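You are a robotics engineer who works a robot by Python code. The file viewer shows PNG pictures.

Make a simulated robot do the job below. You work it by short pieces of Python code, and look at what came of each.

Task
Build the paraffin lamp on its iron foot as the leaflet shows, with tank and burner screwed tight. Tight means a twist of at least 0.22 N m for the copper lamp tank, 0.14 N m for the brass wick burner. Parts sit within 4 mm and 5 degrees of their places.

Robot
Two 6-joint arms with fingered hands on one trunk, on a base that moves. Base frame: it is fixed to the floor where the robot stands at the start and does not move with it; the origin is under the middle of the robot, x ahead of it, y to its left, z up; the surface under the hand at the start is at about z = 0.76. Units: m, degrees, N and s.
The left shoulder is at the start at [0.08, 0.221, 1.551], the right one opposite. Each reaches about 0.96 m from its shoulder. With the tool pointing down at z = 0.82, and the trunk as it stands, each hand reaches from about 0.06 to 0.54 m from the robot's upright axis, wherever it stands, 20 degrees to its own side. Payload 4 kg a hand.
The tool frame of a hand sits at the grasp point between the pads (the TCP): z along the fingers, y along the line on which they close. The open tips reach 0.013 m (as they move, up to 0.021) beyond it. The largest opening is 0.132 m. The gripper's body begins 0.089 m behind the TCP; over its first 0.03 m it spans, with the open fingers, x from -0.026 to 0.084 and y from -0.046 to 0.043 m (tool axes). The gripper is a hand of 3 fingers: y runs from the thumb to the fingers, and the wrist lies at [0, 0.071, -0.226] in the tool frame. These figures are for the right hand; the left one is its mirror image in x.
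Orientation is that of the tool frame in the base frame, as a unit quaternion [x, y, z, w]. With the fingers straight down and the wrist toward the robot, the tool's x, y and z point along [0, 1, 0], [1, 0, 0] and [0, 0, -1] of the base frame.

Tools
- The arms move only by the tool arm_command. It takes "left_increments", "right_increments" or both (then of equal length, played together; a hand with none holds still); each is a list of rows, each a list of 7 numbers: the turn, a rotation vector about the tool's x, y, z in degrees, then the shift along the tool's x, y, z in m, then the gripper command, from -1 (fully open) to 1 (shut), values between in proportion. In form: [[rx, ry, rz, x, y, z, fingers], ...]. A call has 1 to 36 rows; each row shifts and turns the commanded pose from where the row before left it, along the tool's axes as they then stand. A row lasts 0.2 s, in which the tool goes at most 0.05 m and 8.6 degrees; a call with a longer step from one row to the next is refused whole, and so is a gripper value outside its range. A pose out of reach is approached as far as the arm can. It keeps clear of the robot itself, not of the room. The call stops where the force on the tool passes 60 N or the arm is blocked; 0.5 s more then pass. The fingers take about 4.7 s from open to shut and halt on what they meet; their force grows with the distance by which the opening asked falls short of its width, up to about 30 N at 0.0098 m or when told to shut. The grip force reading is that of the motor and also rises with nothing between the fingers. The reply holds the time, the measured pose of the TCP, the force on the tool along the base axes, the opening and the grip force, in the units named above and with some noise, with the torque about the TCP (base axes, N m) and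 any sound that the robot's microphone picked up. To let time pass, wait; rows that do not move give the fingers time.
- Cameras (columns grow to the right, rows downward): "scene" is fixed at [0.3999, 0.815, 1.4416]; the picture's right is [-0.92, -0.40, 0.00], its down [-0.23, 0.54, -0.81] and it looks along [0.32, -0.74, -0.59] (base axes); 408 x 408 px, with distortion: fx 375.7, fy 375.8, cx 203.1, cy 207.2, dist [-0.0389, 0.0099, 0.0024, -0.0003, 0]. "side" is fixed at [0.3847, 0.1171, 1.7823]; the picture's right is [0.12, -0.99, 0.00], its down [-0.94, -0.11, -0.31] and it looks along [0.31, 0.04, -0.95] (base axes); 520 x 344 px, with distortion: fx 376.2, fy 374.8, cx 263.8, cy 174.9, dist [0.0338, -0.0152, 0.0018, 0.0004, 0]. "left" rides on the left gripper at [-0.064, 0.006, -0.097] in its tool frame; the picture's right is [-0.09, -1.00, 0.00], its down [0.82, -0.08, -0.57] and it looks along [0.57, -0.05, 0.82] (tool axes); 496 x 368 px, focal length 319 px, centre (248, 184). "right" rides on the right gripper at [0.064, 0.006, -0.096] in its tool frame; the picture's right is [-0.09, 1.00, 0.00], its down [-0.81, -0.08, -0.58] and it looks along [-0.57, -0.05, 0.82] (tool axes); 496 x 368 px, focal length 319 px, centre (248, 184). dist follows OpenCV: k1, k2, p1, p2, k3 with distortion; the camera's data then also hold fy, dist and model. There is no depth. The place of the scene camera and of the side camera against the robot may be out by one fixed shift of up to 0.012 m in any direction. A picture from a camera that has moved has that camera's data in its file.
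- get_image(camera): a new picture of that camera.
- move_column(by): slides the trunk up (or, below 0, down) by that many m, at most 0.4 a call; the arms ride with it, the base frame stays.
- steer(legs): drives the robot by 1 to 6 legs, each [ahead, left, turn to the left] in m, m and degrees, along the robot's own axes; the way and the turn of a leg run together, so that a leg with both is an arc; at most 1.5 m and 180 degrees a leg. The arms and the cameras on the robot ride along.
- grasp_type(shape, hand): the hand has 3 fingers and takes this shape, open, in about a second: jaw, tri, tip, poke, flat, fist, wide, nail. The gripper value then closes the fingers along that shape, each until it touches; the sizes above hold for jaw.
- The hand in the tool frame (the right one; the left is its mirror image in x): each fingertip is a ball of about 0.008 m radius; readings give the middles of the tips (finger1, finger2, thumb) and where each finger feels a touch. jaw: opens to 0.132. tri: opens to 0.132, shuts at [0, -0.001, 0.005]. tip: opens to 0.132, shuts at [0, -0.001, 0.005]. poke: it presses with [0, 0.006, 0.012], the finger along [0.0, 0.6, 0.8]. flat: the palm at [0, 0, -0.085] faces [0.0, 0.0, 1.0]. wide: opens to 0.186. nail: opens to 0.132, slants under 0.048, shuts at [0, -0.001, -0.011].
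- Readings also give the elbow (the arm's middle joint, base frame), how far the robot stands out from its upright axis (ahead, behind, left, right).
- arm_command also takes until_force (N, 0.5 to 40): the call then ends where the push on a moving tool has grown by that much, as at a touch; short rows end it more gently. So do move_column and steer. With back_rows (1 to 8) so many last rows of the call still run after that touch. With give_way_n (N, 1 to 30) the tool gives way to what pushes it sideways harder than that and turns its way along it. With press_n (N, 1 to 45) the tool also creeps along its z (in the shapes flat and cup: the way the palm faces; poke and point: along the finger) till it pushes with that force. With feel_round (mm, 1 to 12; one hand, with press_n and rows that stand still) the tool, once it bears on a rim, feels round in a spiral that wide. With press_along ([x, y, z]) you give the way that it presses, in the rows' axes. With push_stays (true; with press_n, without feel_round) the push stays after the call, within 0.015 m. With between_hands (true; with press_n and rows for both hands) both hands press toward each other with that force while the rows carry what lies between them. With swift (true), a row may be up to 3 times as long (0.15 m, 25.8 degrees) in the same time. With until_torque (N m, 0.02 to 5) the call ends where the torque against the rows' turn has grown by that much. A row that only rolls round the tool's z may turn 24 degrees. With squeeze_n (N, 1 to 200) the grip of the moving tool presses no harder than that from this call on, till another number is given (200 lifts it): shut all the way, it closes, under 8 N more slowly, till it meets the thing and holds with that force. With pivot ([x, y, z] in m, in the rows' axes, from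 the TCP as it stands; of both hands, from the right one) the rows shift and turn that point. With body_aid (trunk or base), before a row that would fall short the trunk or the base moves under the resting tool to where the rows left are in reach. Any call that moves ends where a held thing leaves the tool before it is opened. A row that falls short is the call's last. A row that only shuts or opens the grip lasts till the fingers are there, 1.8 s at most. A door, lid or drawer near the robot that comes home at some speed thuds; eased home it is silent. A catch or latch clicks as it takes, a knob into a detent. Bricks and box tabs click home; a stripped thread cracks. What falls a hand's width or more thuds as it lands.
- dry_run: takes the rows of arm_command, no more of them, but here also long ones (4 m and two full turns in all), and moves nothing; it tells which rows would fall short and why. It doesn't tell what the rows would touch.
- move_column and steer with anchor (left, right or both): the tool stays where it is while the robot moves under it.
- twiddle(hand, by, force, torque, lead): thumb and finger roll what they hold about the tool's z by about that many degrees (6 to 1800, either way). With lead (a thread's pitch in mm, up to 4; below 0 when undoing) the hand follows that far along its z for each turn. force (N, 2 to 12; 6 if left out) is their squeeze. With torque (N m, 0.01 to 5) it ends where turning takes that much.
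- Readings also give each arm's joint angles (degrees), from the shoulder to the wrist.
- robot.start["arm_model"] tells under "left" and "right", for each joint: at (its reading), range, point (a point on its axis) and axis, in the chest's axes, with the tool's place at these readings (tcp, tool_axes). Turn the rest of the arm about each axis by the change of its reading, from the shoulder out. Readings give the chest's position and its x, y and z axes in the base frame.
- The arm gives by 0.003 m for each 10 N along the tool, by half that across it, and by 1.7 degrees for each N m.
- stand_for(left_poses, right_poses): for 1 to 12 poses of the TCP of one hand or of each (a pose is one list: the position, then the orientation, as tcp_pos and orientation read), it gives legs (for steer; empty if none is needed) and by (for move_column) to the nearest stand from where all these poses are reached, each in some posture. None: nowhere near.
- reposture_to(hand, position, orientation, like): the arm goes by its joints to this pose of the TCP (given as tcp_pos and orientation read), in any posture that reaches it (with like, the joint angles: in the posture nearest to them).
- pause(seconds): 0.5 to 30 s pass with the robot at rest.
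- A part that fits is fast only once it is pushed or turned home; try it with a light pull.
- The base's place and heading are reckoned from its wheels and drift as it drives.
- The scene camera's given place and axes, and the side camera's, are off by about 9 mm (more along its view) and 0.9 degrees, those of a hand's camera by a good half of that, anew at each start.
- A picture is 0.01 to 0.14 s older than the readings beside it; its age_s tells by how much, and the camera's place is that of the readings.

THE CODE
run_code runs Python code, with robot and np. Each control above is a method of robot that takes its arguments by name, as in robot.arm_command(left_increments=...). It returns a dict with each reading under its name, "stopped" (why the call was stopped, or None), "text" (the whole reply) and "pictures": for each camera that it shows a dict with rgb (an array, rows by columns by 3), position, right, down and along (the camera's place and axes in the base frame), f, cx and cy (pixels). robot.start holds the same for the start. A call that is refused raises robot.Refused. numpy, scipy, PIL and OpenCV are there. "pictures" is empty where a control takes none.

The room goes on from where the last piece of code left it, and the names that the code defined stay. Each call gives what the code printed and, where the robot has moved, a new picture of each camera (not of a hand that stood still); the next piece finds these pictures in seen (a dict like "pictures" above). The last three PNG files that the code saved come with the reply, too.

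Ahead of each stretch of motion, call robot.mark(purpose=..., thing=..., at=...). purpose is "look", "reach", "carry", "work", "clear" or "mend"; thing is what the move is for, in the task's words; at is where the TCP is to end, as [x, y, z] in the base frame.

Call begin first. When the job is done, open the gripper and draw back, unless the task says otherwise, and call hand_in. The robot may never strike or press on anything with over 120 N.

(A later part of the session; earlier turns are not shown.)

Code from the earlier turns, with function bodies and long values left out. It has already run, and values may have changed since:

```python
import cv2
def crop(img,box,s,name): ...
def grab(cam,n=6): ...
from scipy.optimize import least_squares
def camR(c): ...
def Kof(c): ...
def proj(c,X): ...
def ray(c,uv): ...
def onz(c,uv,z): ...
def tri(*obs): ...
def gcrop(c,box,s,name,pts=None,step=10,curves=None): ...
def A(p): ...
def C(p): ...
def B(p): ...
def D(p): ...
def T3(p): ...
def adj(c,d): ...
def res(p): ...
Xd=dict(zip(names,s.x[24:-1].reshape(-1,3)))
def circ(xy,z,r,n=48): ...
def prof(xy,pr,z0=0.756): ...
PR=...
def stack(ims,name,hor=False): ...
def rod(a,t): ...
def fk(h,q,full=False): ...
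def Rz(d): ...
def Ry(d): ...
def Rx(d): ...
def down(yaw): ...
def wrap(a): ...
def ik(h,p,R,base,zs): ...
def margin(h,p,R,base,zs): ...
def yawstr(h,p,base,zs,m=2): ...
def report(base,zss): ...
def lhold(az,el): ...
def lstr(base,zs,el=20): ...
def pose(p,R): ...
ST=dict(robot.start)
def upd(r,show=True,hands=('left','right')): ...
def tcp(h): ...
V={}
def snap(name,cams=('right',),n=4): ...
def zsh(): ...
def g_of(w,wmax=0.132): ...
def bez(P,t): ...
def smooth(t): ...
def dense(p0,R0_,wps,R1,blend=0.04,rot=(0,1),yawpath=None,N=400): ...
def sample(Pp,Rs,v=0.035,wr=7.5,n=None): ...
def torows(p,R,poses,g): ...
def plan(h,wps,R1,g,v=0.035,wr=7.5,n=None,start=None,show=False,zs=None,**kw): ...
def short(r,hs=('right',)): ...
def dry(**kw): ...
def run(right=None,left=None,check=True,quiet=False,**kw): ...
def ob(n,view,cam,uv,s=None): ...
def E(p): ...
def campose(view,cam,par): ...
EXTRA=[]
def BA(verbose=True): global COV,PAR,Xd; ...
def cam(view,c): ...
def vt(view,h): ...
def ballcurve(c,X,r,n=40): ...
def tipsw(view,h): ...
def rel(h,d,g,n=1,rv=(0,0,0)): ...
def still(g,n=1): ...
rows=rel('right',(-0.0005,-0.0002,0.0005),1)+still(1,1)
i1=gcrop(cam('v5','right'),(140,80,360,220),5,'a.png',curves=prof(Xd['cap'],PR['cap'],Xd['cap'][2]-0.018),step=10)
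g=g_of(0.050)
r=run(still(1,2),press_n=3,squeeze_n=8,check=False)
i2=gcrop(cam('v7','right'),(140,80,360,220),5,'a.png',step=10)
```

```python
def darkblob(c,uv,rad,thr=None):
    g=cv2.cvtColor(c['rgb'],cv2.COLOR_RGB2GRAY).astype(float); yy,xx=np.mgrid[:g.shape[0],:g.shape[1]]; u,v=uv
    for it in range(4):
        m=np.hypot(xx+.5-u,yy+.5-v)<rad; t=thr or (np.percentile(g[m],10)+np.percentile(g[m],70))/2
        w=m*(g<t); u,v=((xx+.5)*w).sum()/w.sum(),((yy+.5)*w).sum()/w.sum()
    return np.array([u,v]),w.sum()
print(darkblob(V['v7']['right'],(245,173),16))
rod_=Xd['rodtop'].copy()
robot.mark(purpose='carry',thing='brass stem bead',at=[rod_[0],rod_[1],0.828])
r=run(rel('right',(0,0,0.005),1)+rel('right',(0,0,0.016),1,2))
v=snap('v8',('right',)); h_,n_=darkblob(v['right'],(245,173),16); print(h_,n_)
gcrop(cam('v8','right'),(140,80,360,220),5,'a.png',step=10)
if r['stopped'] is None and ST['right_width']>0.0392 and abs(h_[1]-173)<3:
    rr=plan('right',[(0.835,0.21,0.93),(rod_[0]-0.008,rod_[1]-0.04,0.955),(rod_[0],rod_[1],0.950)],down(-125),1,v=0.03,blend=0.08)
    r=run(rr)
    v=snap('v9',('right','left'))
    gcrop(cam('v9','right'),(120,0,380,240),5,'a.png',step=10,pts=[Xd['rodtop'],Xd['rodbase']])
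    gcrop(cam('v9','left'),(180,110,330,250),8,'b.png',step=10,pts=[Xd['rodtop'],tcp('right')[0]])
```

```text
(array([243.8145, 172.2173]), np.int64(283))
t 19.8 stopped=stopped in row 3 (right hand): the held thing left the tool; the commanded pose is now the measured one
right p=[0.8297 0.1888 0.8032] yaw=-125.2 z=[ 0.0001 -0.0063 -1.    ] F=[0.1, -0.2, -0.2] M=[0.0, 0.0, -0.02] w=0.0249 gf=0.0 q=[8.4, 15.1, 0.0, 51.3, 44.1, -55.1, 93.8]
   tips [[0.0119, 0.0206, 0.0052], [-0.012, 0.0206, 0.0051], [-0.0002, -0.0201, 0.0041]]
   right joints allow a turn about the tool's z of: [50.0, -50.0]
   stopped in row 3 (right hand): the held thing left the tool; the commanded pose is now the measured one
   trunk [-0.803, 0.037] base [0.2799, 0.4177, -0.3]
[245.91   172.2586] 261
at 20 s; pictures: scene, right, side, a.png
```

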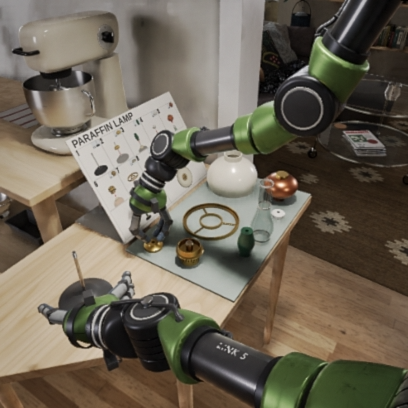

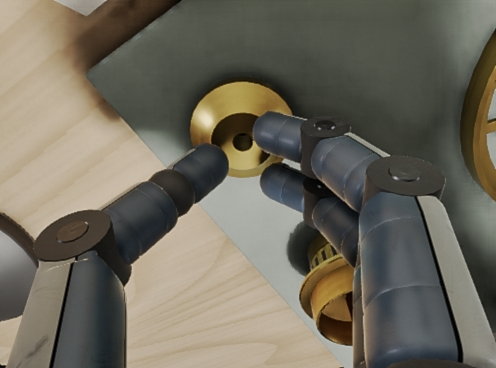

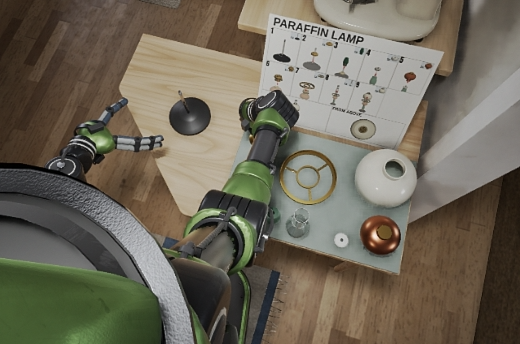

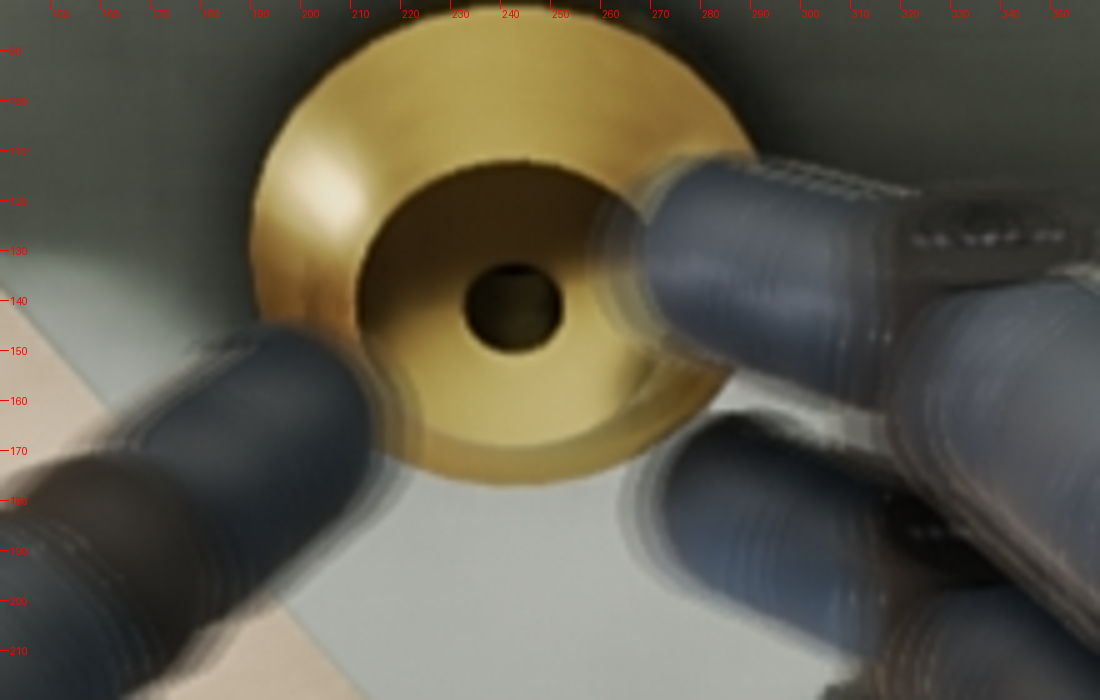

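```python
robot.mark(purpose='mend',thing='brass stem bead',at=[0.830,0.189,0.775])
r=upd(robot.grasp_type(shape='nail',hand='right'),False); short(r)
r=run(still(g_of(0.049),2),check=False,squeeze_n=8)
v=snap('v9',('right','left'))
gcrop(cam('v9','right'),(80,60,420,260),4,'a.png',step=20)
gcrop(cam('v9','left'),(0,0,160,110),8,'b.png',step=10).rotate(180).save('b.png')
```

```text
t 21.4 stopped=None
right p=[0.8302 0.1886 0.8032] yaw=-125.0 z=[ 0.002  -0.0069 -1.    ] F=[-1.2, 0.3, 0.1] M=[0.04, 0.0, 0.04] w=0.1313 gf=0.0 q=[8.4, 15.2, 0.0, 51.2, 44.1, -55.2, 93.8]
   tips [[0.0114, 0.0677, 0.0084], [-0.0115, 0.0668, 0.0074], [-0.0003, -0.0721, 0.0058]]
   trunk [-0.803, 0.037] base [0.2799, 0.4177, -0.3]
t 23.9 stopped=None
right p=[0.8302 0.1886 0.8031] yaw=-125.0 z=[ 0.002  -0.0069 -1.    ] F=[0.3, 0.4, 0.6] M=[-0.01, -0.01, 0.05] w=0.0486 gf=0.0 q=[8.4, 15.2, 0.0, 51.2, 44.1, -55.1, 93.8]
   tips [[0.0117, 0.0322, -0.0092], [-0.0121, 0.0322, -0.0111], [0.0001, -0.034, -0.0106]]
   left_mean force: [-0.04, -0.09, 0.22]
   right_mean force: [-0.26, -0.08, 0.03]
   right joints allow a turn about the tool's z of: [50.0, -50.0]
   trunk [-0.803, 0.037] base [0.2799, 0.4177, -0.3]
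at 24 s; pictures: scene, right, side, a.png, b.png
```

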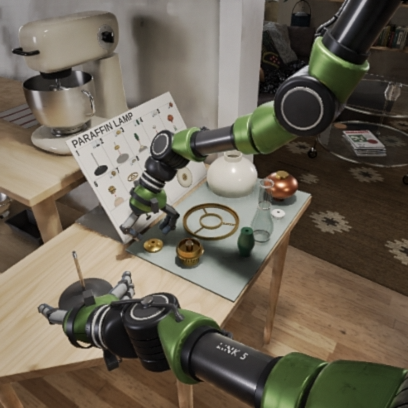

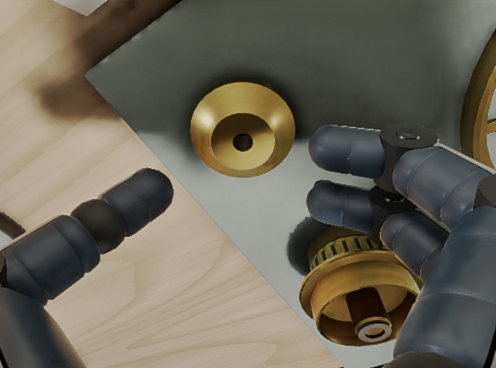

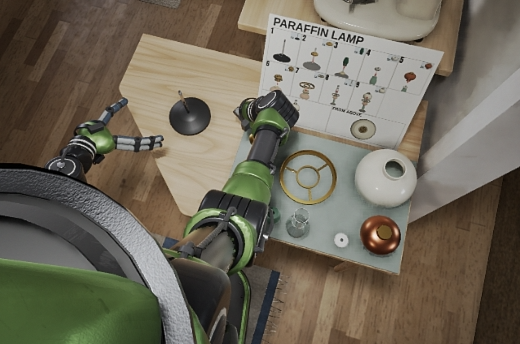

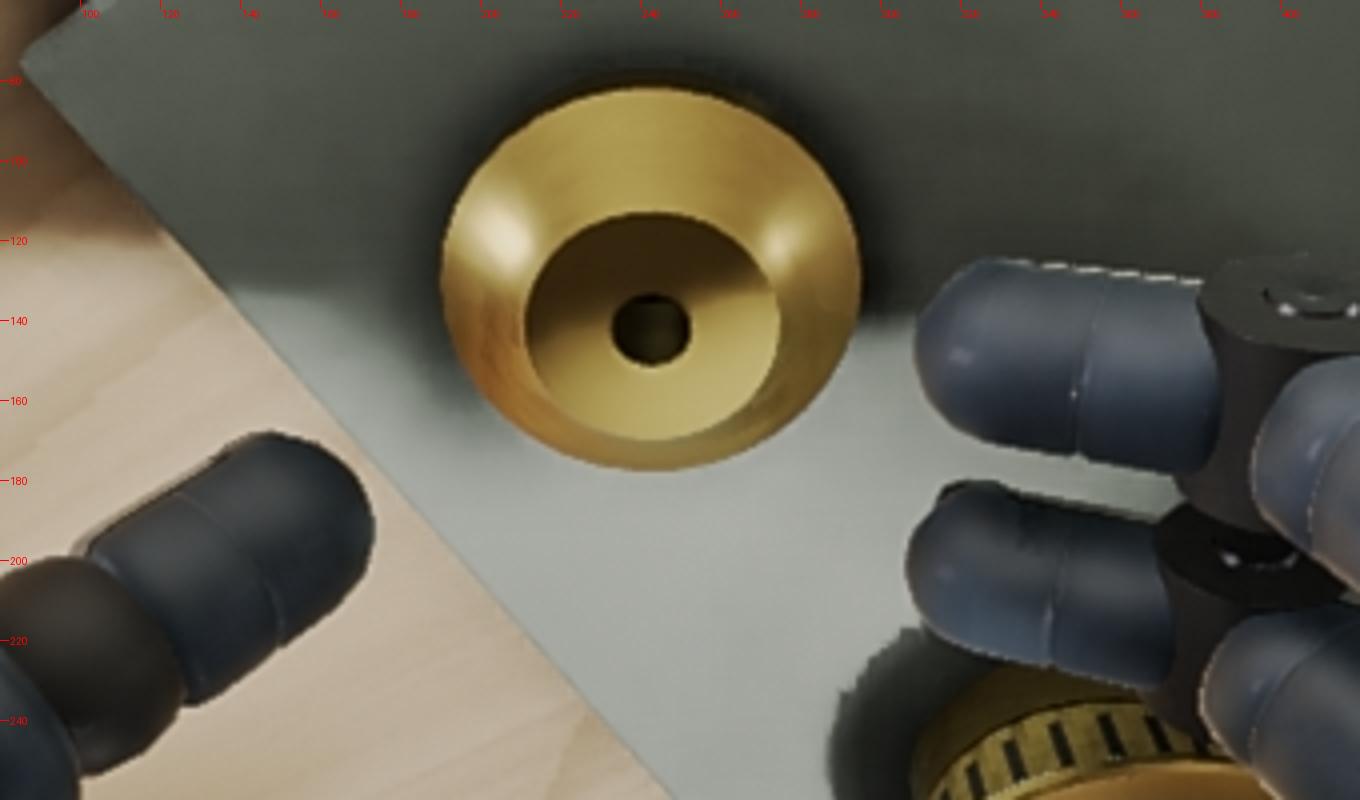

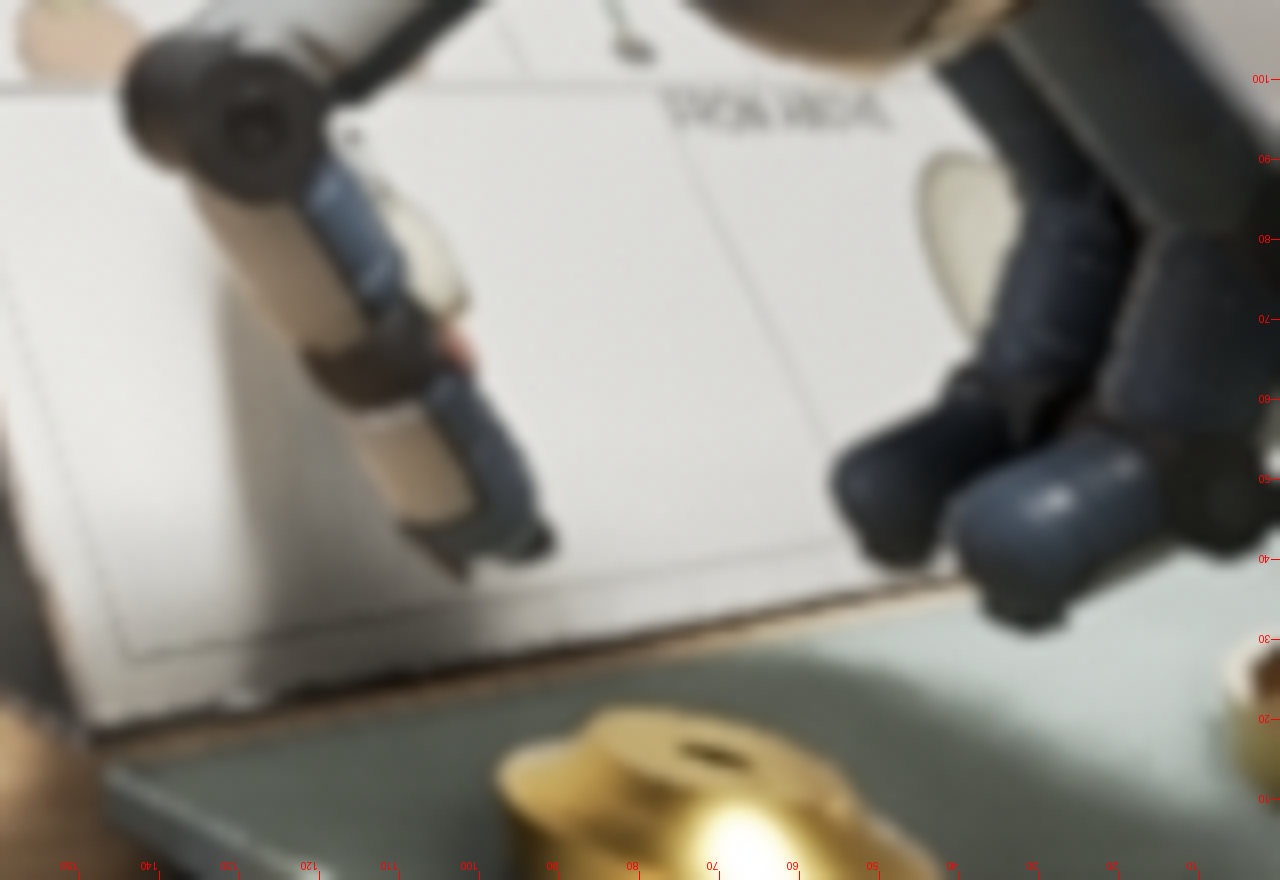

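```python
ob('cap','v4','right',(238.5,165.2)); ob('cap','v5','right',(241.5,172.8)); ob('m2','v4','right',(65.5,87),1.2); ob('m2','v9','right',(85,75.6),1.0)
EXTRA.append(lambda par,X:(X['m2'][2]-0.7668)/0.0008)
BA()
c_=onz(cam('v9','right'),(242.9,142.3),Xd['cap'][2]); p,R=tcp('right'); print(c_,R.T@(c_-p))
g=g_of(0.049)
tgt=c_-R[:,1]*0.0008; d=np.r_[(tgt-p)[:2],0.7705-p[2]]; print(d)
rows=rel('right',d*[1,1,0.3],g)+rel('right',d*[0,0,0.4],g)+rel('right',d*[0,0,0.22],g)+rel('right',d*[0,0,0.08],g)
r=run(rows)
r=run(still(g,3),press_n=5,check=False)
v=snap('v10',('right',))
gcrop(cam('v10','right'),(140,100,360,260),5,'a.png',step=10)
```

```text
cost 31.518219352711895 n 93
scene [ 16.6919  -6.1498 -15.9376] [ 0.0295 -0.4565 -0.0496] +- [4.  2.9 4. ]
side [ 9.4014 -2.7687 -4.1598] [ 0.3016  0.1084 -0.401 ] +- [4.7 4.5 3.6]
left [-2.6495  0.8344 -3.5709] [ 0.3438 -0.742  -0.1571] +- [1.5 1.6 1.5]
right [ 2.7552  3.2097 -9.6789] [0.0802 0.2391 0.1927] +- [1.  0.9 1.1]
odo [ 0.0017  0.0009 -0.005 ]
green [0.6015 0.1196 0.8431] [1.4 1.2 1.2]
white [ 0.563  -0.0682  0.7819] [1.8 1.6 1.5]
chim [0.5803 0.0539 0.947 ] [1.7 1.7 2. ]
ring [0.7303 0.0329 0.7716] [1.4 1.3 1.5]
burner [0.7222 0.194  0.822 ] [1.  0.8 1.1]
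cap [0.8289 0.1892 0.7838] [0.7 0.6 0.9]
tank [ 0.5819 -0.1565  0.8548] [2.  1.8 1.9]
shade [ 0.7411 -0.1707  0.883 ] [2.1 1.9 2.4]
m1 [ 0.4956 -0.2193  0.7665] [2.5 2.2 0.9]
m2 [0.893  0.2243 0.7665] [0.6 0.7 0.8]
rodtop [0.8835 0.398  0.909 ] [1.  1.  1.2]
rodbase [0.8837 0.3982 0.7923] [1.1 1.  1.4]
lTL [1.0553 0.1793 1.0264] [1.4 1.7 1.6]
lTR [ 0.9869 -0.2366  1.0272] [2.8 2.6 2.6]
lBL [0.9072 0.2043 0.7642] [1.1 0.9 1.5]
t1 [1.1627 0.5999 0.7634] [3.3 2.9 2. ]
t2 [0.9546 0.6314 0.7639] [2.5 2.7 1.9]
m3 [0.5763 0.2756 0.7667] [1.4 1.2 0.9]
lf [0.9079 0.1948 0.7723] [0.8 1.  1.6]
lf2 [0.9509 0.1871 0.8468] [0.8 1.2 1.8]
[0.8299 0.1875 0.7838] [0.0003 0.001  0.0193]
[ 0.0002 -0.0005 -0.0326]
t 25.8 stopped=None
right p=[0.8274 0.1887 0.7711] yaw=-125.0 z=[ 0.002  -0.0069 -1.    ] F=[-0.1, -0.4, 0.4] M=[-0.03, -0.02, -0.04] w=0.0487 gf=0.1 q=[8.6, 20.4, 0.0, 36.5, 49.5, -48.8, 84.8]
   tips [[0.0117, 0.0322, -0.0092], [-0.0121, 0.0322, -0.0111], [0.0001, -0.033, -0.0118]]
   right joints allow a turn about the tool's z of: [40.0, -20.0]
   trunk [-0.803, 0.037] base [0.2799, 0.4177, -0.3]
t 27.1 stopped=None
right p=[0.8279 0.1897 0.7672] yaw=-125.0 z=[ 0.0038 -0.0012 -1.    ] F=[-0.5, 0.8, 4.6] M=[0.12, -0.08, 0.04] w=0.048 gf=0.0 q=[8.6, 21.8, 0.0, 33.2, 51.2, -47.6, 82.6]
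   tips [[0.0117, 0.0322, -0.0092], [-0.0121, 0.0322, -0.0111], [0.0002, -0.0332, -0.0127]]
   left_mean force: [-0.14, 0.1, 0.11]
   right_mean force: [-0.46, 0.32, 2.09]
   right_touch: [None, None, [-0.0018, -0.0326, -0.001]]
   right joints allow a turn about the tool's z of: [40.0, -10.0]
   trunk [-0.803, 0.037] base [0.2799, 0.4177, -0.3]
at 27 s; pictures: scene, right, side, a.png
```

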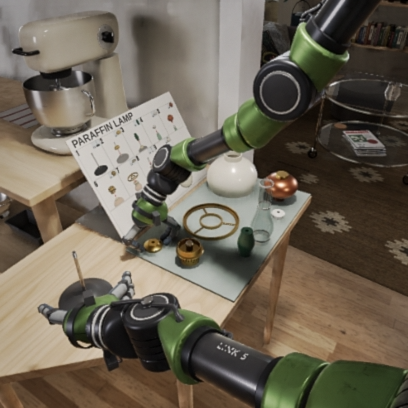

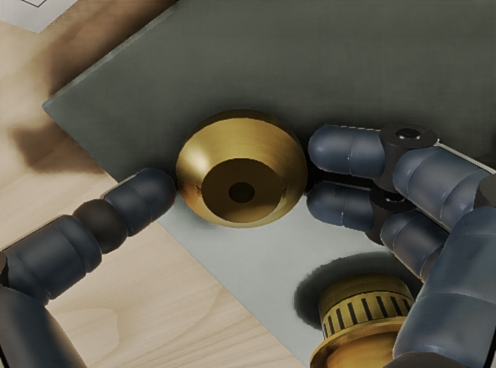

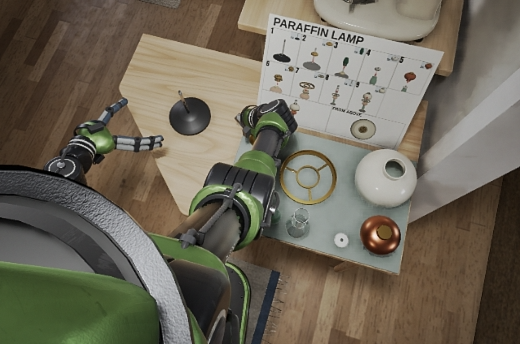

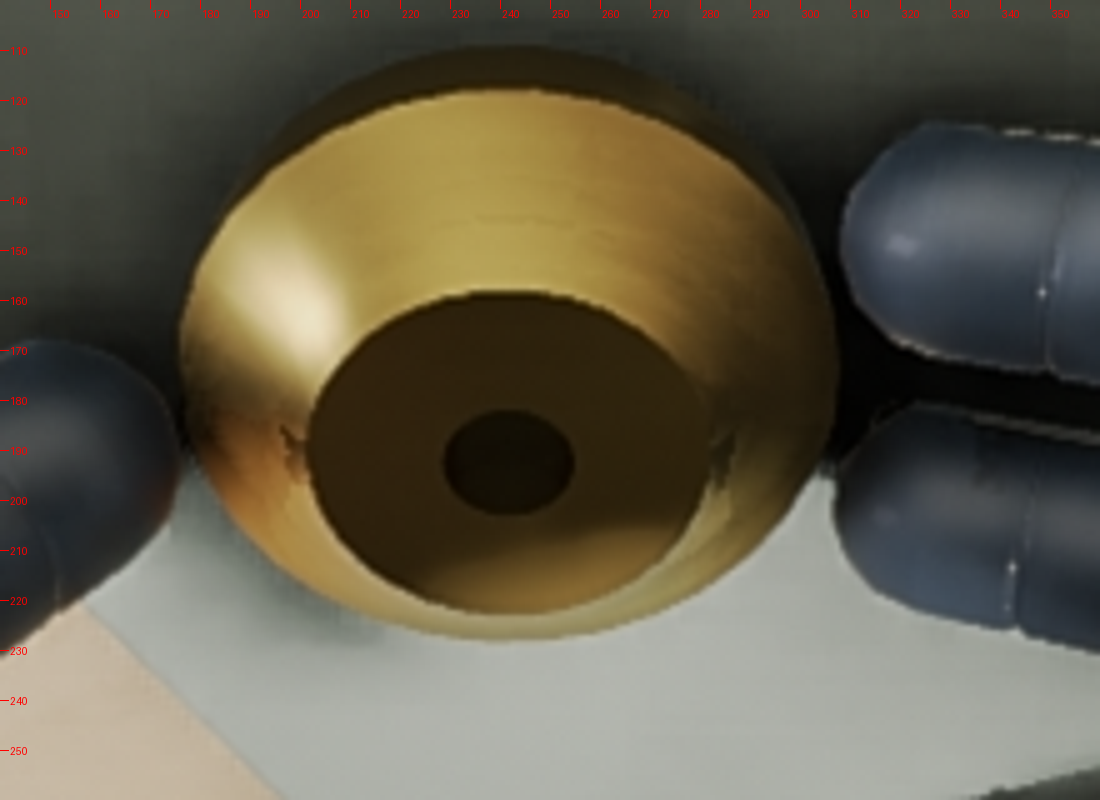

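```python
d=0.033*np.array([np.cos(np.radians(65)),np.sin(np.radians(65)),0])
p,R=tcp('right')
robot.mark(purpose='mend',thing='brass stem bead',at=list(p+d-[0,0,0.002]))
g=g_of(0.049)
rows=rel('right',d,g,6)+still(g,3)
print(dry(right_increments=rows+rel('right',(0,0,-0.005),g)))
r=run(rows,press_n=3)
v=snap('v11',('right',))
gcrop(cam('v11','right'),(120,90,360,260),5,'a.png',step=10)
```

```text
{}
t 29.4 stopped=None
right p=[0.8424 0.2187 0.7652] yaw=-125.0 z=[-0.0024 -0.0076 -1.    ] F=[-0.4, -0.6, 3.2] M=[-0.09, 0.07, 0.01] w=0.0491 gf=0.0 q=[4.4, 25.4, 0.0, 26.9, 53.1, -43.2, 83.0]
   tips [[0.0121, 0.0326, -0.0098], [-0.0118, 0.0318, -0.0101], [0.0001, -0.0339, -0.0105]]
   left_mean force: [-0.42, 0.28, 0.15]
   right_mean force: [-0.47, -0.65, 2.2]
   right_touch: [[0.0098, 0.0286, -0.0027], [-0.013, 0.0281, -0.0022], None]
   right joints allow a turn about the tool's z of: [40.0, -10.0]
   trunk [-0.803, 0.037] base [0.2799, 0.4177, -0.3]
at 29 s; pictures: scene, right, side, a.png
```

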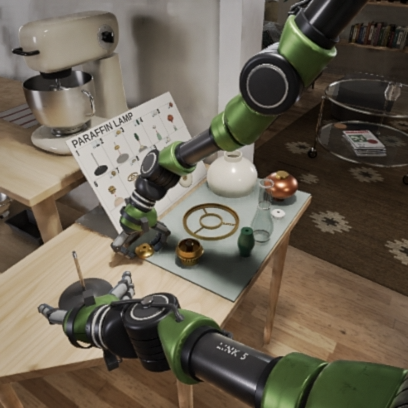

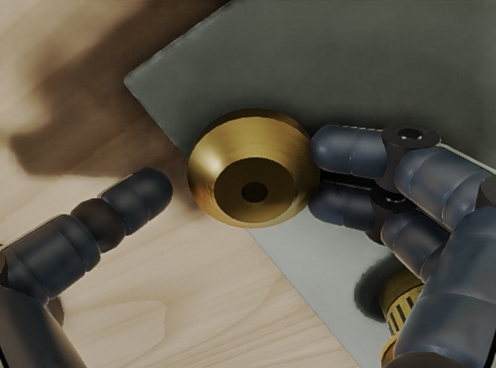

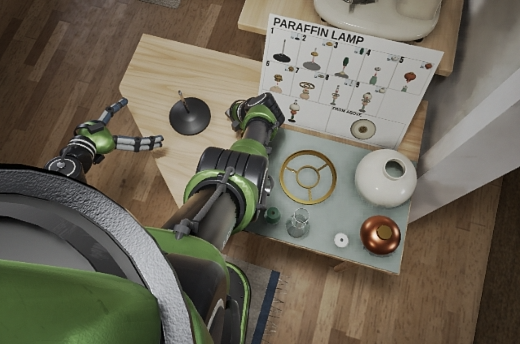

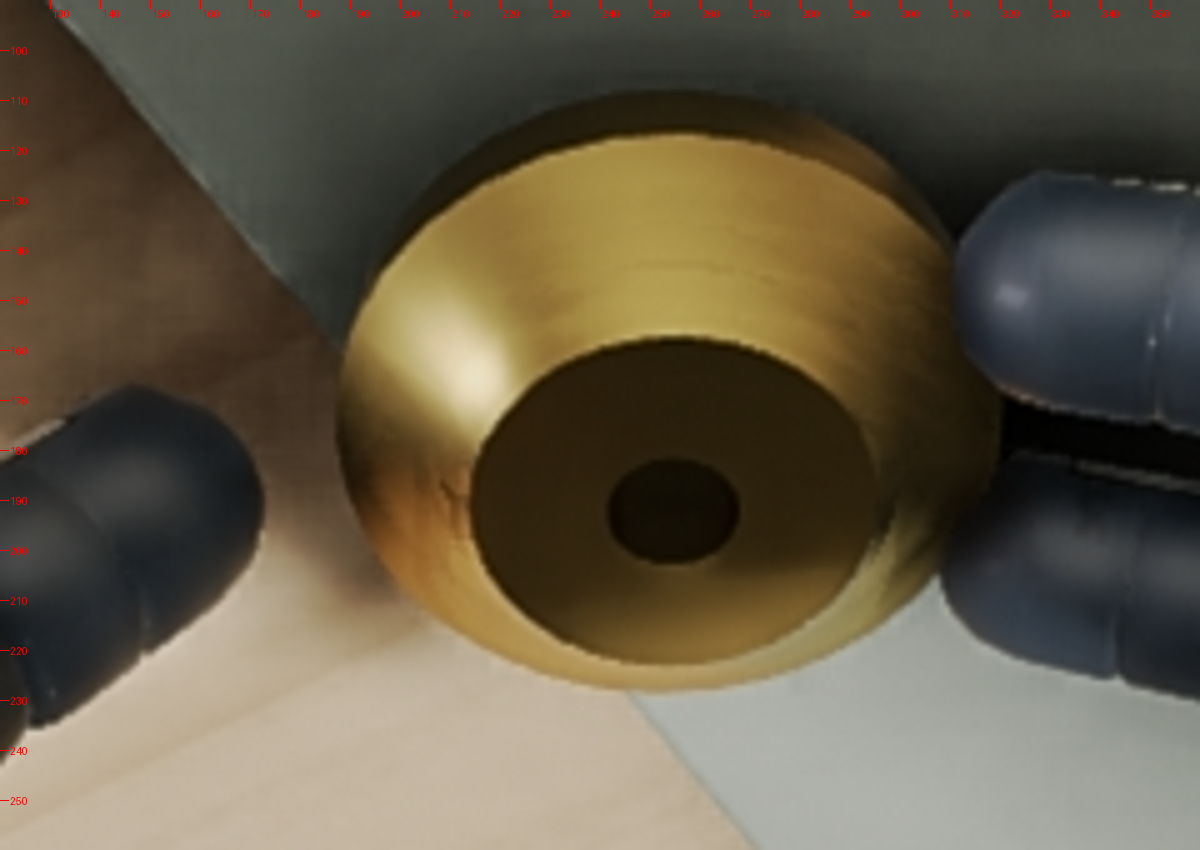

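```python
rows=[[-1.2,0,0,0,0,0.0007,g_of(0.049)]]+still(g_of(0.049),1)+still(1,2)
r=run(rows,press_n=4,squeeze_n=14,check=False)
v=snap('v12',('right',))
gcrop(cam('v12','right'),(120,90,360,260),5,'a.png',step=10)
```

```text
t 31.6 stopped=None
right p=[0.8411 0.2189 0.7642] yaw=-125.3 z=[-0.0104 -0.0261 -0.9996] F=[-1.3, -0.7, 2.6] M=[-0.06, 0.1, 0.0] w=0.0397 gf=13.7 q=[3.9, 26.7, 0.0, 24.4, 52.6, -41.8, 83.2]
   tips [[0.0114, 0.0286, -0.012], [-0.0118, 0.0271, -0.0118], [-0.0002, -0.0276, -0.013]]
   left_mean force: [-0.11, -0.08, -0.13]
   right_mean force: [-0.99, -0.4, 3.06]
   right_touch: [[0.01, 0.0218, -0.0103], [-0.009, 0.0221, -0.0082], [0.0017, -0.02, -0.0134]]
   right joints allow a turn about the tool's z of: [40.0, 0.0]
   trunk [-0.803, 0.037] base [0.2799, 0.4177, -0.3]
at 32 s; pictures: scene, right, side, a.png
```

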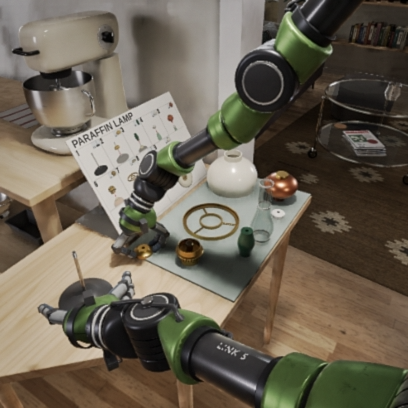

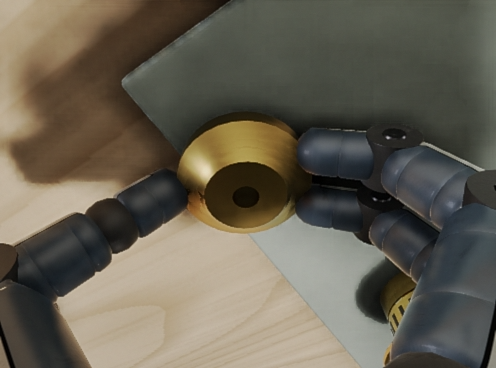

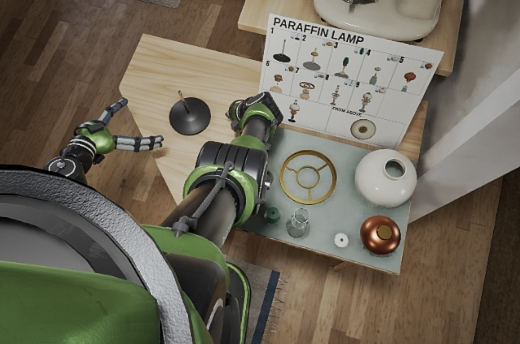

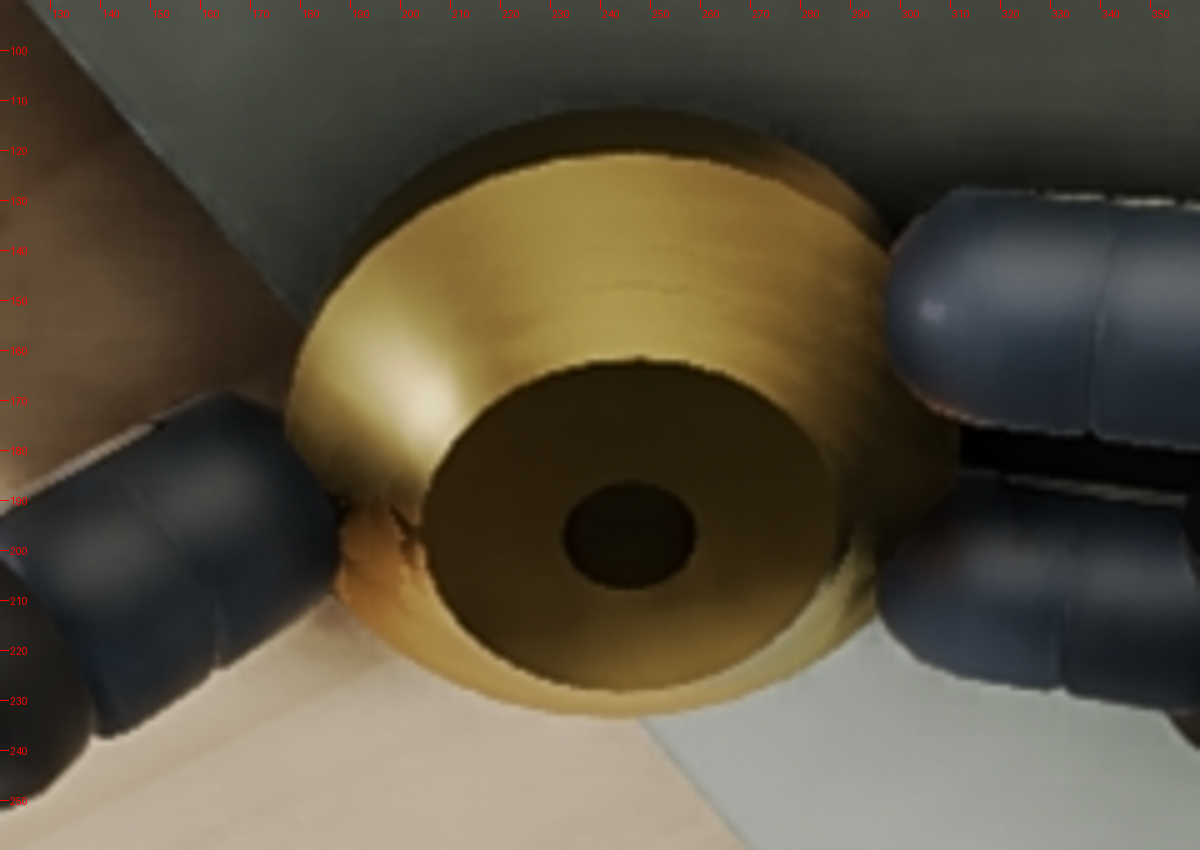

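```python
rod_=Xd['rodtop'].copy()
robot.mark(purpose='carry',thing='brass stem bead',at=[rod_[0],rod_[1],0.83])
r=run(rel('right',(0,0,0.004),1)+rel('right',(0,0,0.016),1,2),check=False)
v=snap('v13',('right','left'))
i1=gcrop(cam('v13','right'),(120,90,360,260),5,'a.png',step=10)
gcrop(cam('v13','left'),(20,0,180,110),8,'b.png',step=10).rotate(180).save('b.png')
```

```text
t 32.9 stopped=stopped in row 3 (right hand): the held thing left the tool; the commanded pose is now the measured one
right p=[0.8416 0.2186 0.7843] yaw=-125.3 z=[-0.0079 -0.0248 -0.9997] F=[-0.5, 0.5, 0.4] M=[0.02, -0.02, 0.01] w=0.0202 gf=9.4 q=[4.0, 20.6, 0.0, 39.2, 46.2, -47.6, 92.2]
   tips [[0.0122, 0.0161, -0.0127], [-0.0125, 0.0141, -0.0146], [0.0, -0.0129, -0.0167]]
   right_touch: [[0.0089, 0.0099, -0.0054], None, [0.0016, -0.0096, -0.0074]]
   right joints allow a turn about the tool's z of: [40.0, -20.0]
   stopped in row 3 (right hand): the held thing left the tool; the commanded pose is now the measured one
   trunk [-0.803, 0.037] base [0.2799, 0.4177, -0.3]
at 33 s; pictures: scene, right, side, a.png, b.png
```

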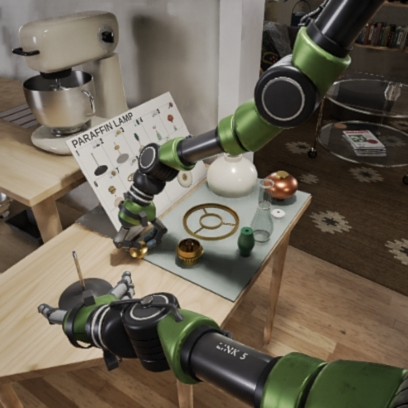

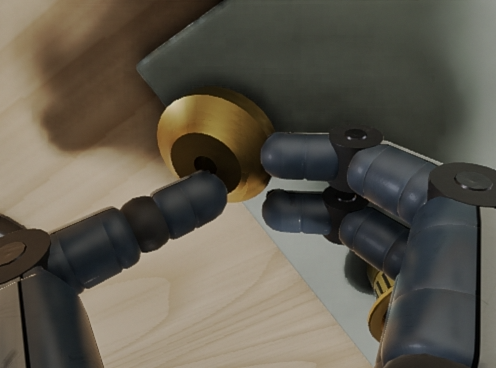

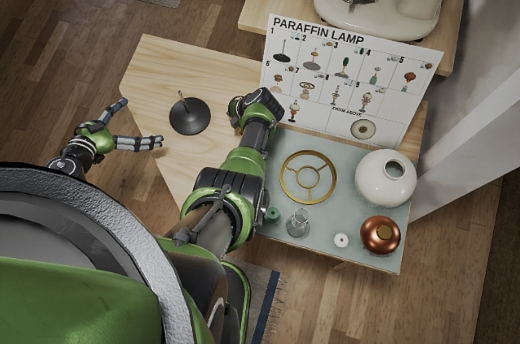

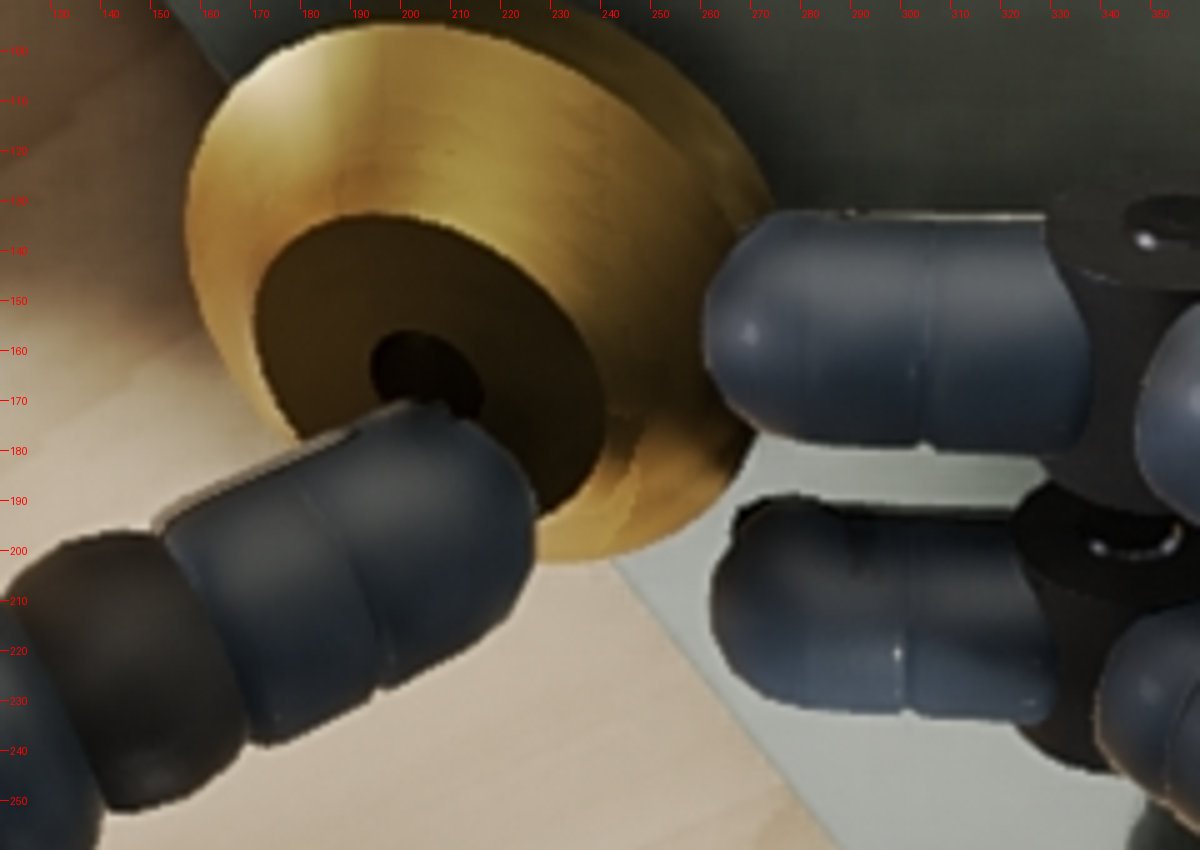

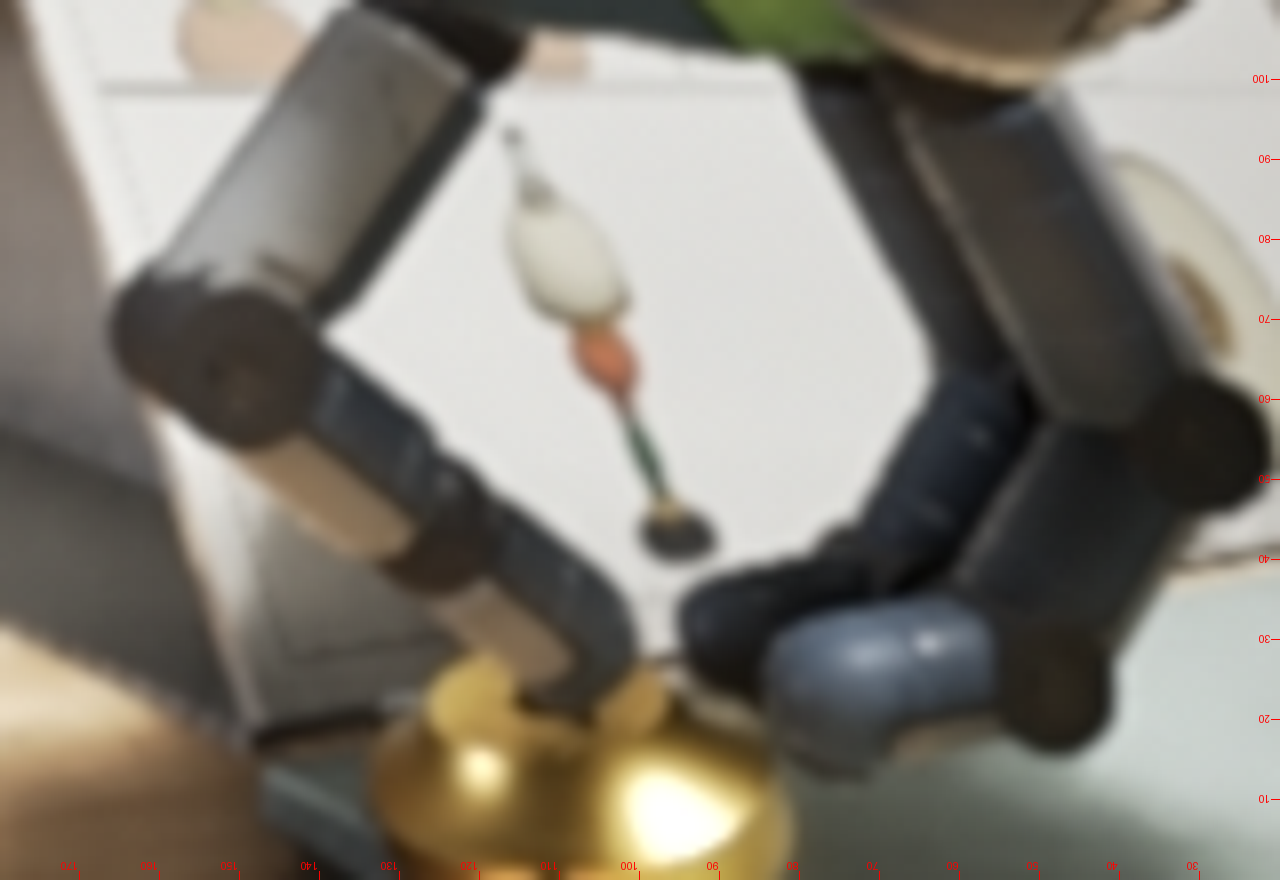

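```python
from scipy.ndimage import map_coordinates, gaussian_filter
def edgepts(c,curve,rad=3,minstr=4,sig=0.7):
    im=gaussian_filter(c['rgb'].astype(float),(sig,sig,0)); uv=proj(c,curve); t=np.gradient(uv,axis=0); n=np.c_[t[:,1],-t[:,0]]; n/=np.linalg.norm(n,axis=1)[:,None]
    s=np.arange(-rad,rad+.01,0.25); out=[];idx=[]
    for i,(p,nn) in enumerate(zip(uv,n)):
        q=p+s[:,None]*nn-0.5
        if q.min()<1 or q[:,0].max()>im.shape[1]-2 or q[:,1].max()>im.shape[0]-2: continue
        val=np.stack([map_coordinates(im[...,k],[q[:,1],q[:,0]],order=3,prefilter=False) for k in range(3)],1); gr=np.linalg.norm(np.gradient(val,0.25,axis=0),axis=1); j=gr.argmax()
        if 0<j<len(s)-1 and gr[j]>minstr: out.append(p+s[j]*nn); idx.append(i)
    return np.array(out)
def backz(c,uv,z):
    d=c.get('dist'); d=np.zeros(5) if d is None else np.asarray(d,float)
    p=cv2.undistortPoints(np.asarray(uv,float).reshape(-1,1,2),Kof(c),d)[:,0]; v=np.c_[p,np.ones(len(p))]@camR(c); o=np.asarray(c['position'])
    return o+v*((z-o[2])/v[:,2])[:,None]
def fitcirc(P):
    f=lambda x:np.hypot(P[:,0]-x[0],P[:,1]-x[1])-x[2]
    s=least_squares(f,[*P[:,:2].mean(0),P[:,:2].std()*1.4 if False else np.linalg.norm(P[:,:2]-P[:,:2].mean(0),axis=1).mean()],loss='cauchy',f_scale=0.0002,x_scale=0.001); return s.x,np.median(np.abs(s.fun))
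c=cam('v10','right')
def G(p): return (140+p[0]/5,100+p[1]/5)
top=np.array([G(p) for p in[(508,289),(306,460),(508,613),(712,462),(370,335),(650,338),(370,575),(655,570)]])
rim=np.array([G(p) for p in[(508,88),(180,350),(508,641),(838,360),(270,172),(750,175),(300,575),(735,565)]])
bot=np.array([G(p) for p in[(500,44),(400,57),(610,57)]])
for H in(0.015,0.016,0.017,0.018,0.019):
    print('top',H,fitcirc(backz(c,top,0.7668+H)))
for h in(0.003,0.004,0.005,0.006,0.007,0.008):
    x,e=fitcirc(backz(c,rim,0.7668+h)); b=backz(c,bot,0.7668); print('rim',h,x,e,np.hypot(*(b[:,:2]-x[:2]).T))
def tipsr(view,h='right'):
    p,R=vt(view,h); return [p+R@np.array(t) for t in V[view]['st'][h+'_fingertips']]
ims=[]
for vw in('v11','v12'):
    c=cam(vw,'right'); ims.append(gcrop(c,(110,100,380,245),5,'a.png',curves=[ballcurve(c,X,rr_) for X,rr_ in zip(tipsr(vw),(0.008,0.008,0.009))],step=20))
stack(ims,'a.png')
ims=[]
for vw in('v9','v13'):
    c=cam(vw,'left'); ims.append(gcrop(c,(0,0,160,75),8,'b.png',curves=[ballcurve(c,X,rr_) for X,rr_ in zip(tipsr(vw),(0.008,0.008,0.009))],step=20).rotate(180))
stack(ims,'b.png')
```

```text
top 0.015 (array([0.8282, 0.1882, 0.0145]), np.float64(5.246633605840174e-05))
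top 0.016 (array([0.8287, 0.1877, 0.0143]), np.float64(5.227405904059852e-05))
top 0.017 (array([0.8293, 0.1872, 0.0142]), np.float64(5.2073464282988494e-05))
top 0.018 (array([0.8298, 0.1867, 0.014 ]), np.float64(5.186511183034089e-05))
top 0.019 (array([0.8304, 0.1862, 0.0138]), np.float64(5.164900933761398e-05))
rim 0.003 [0.8267 0.1895 0.0256] 4.4976260313391025e-05 [0.0276 0.0277 0.0276]
rim 0.004 [0.8272 0.1891 0.0254] 4.5120397299303755e-05 [0.0269 0.0271 0.027 ]
rim 0.005 [0.8277 0.1886 0.0251] 4.5257894022592005e-05 [0.0263 0.0264 0.0263]
rim 0.006 [0.8282 0.1882 0.0249] 4.538713883828725e-05 [0.0256 0.0258 0.0257]
rim 0.007 [0.8287 0.1877 0.0246] 4.5506577595784414e-05 [0.0249 0.0251 0.025 ]
rim 0.008 [0.8292 0.1873 0.0244] 4.561537536185503e-05 [0.0243 0.0245 0.0244]
at 33 s; pictures: a.png, b.png
```

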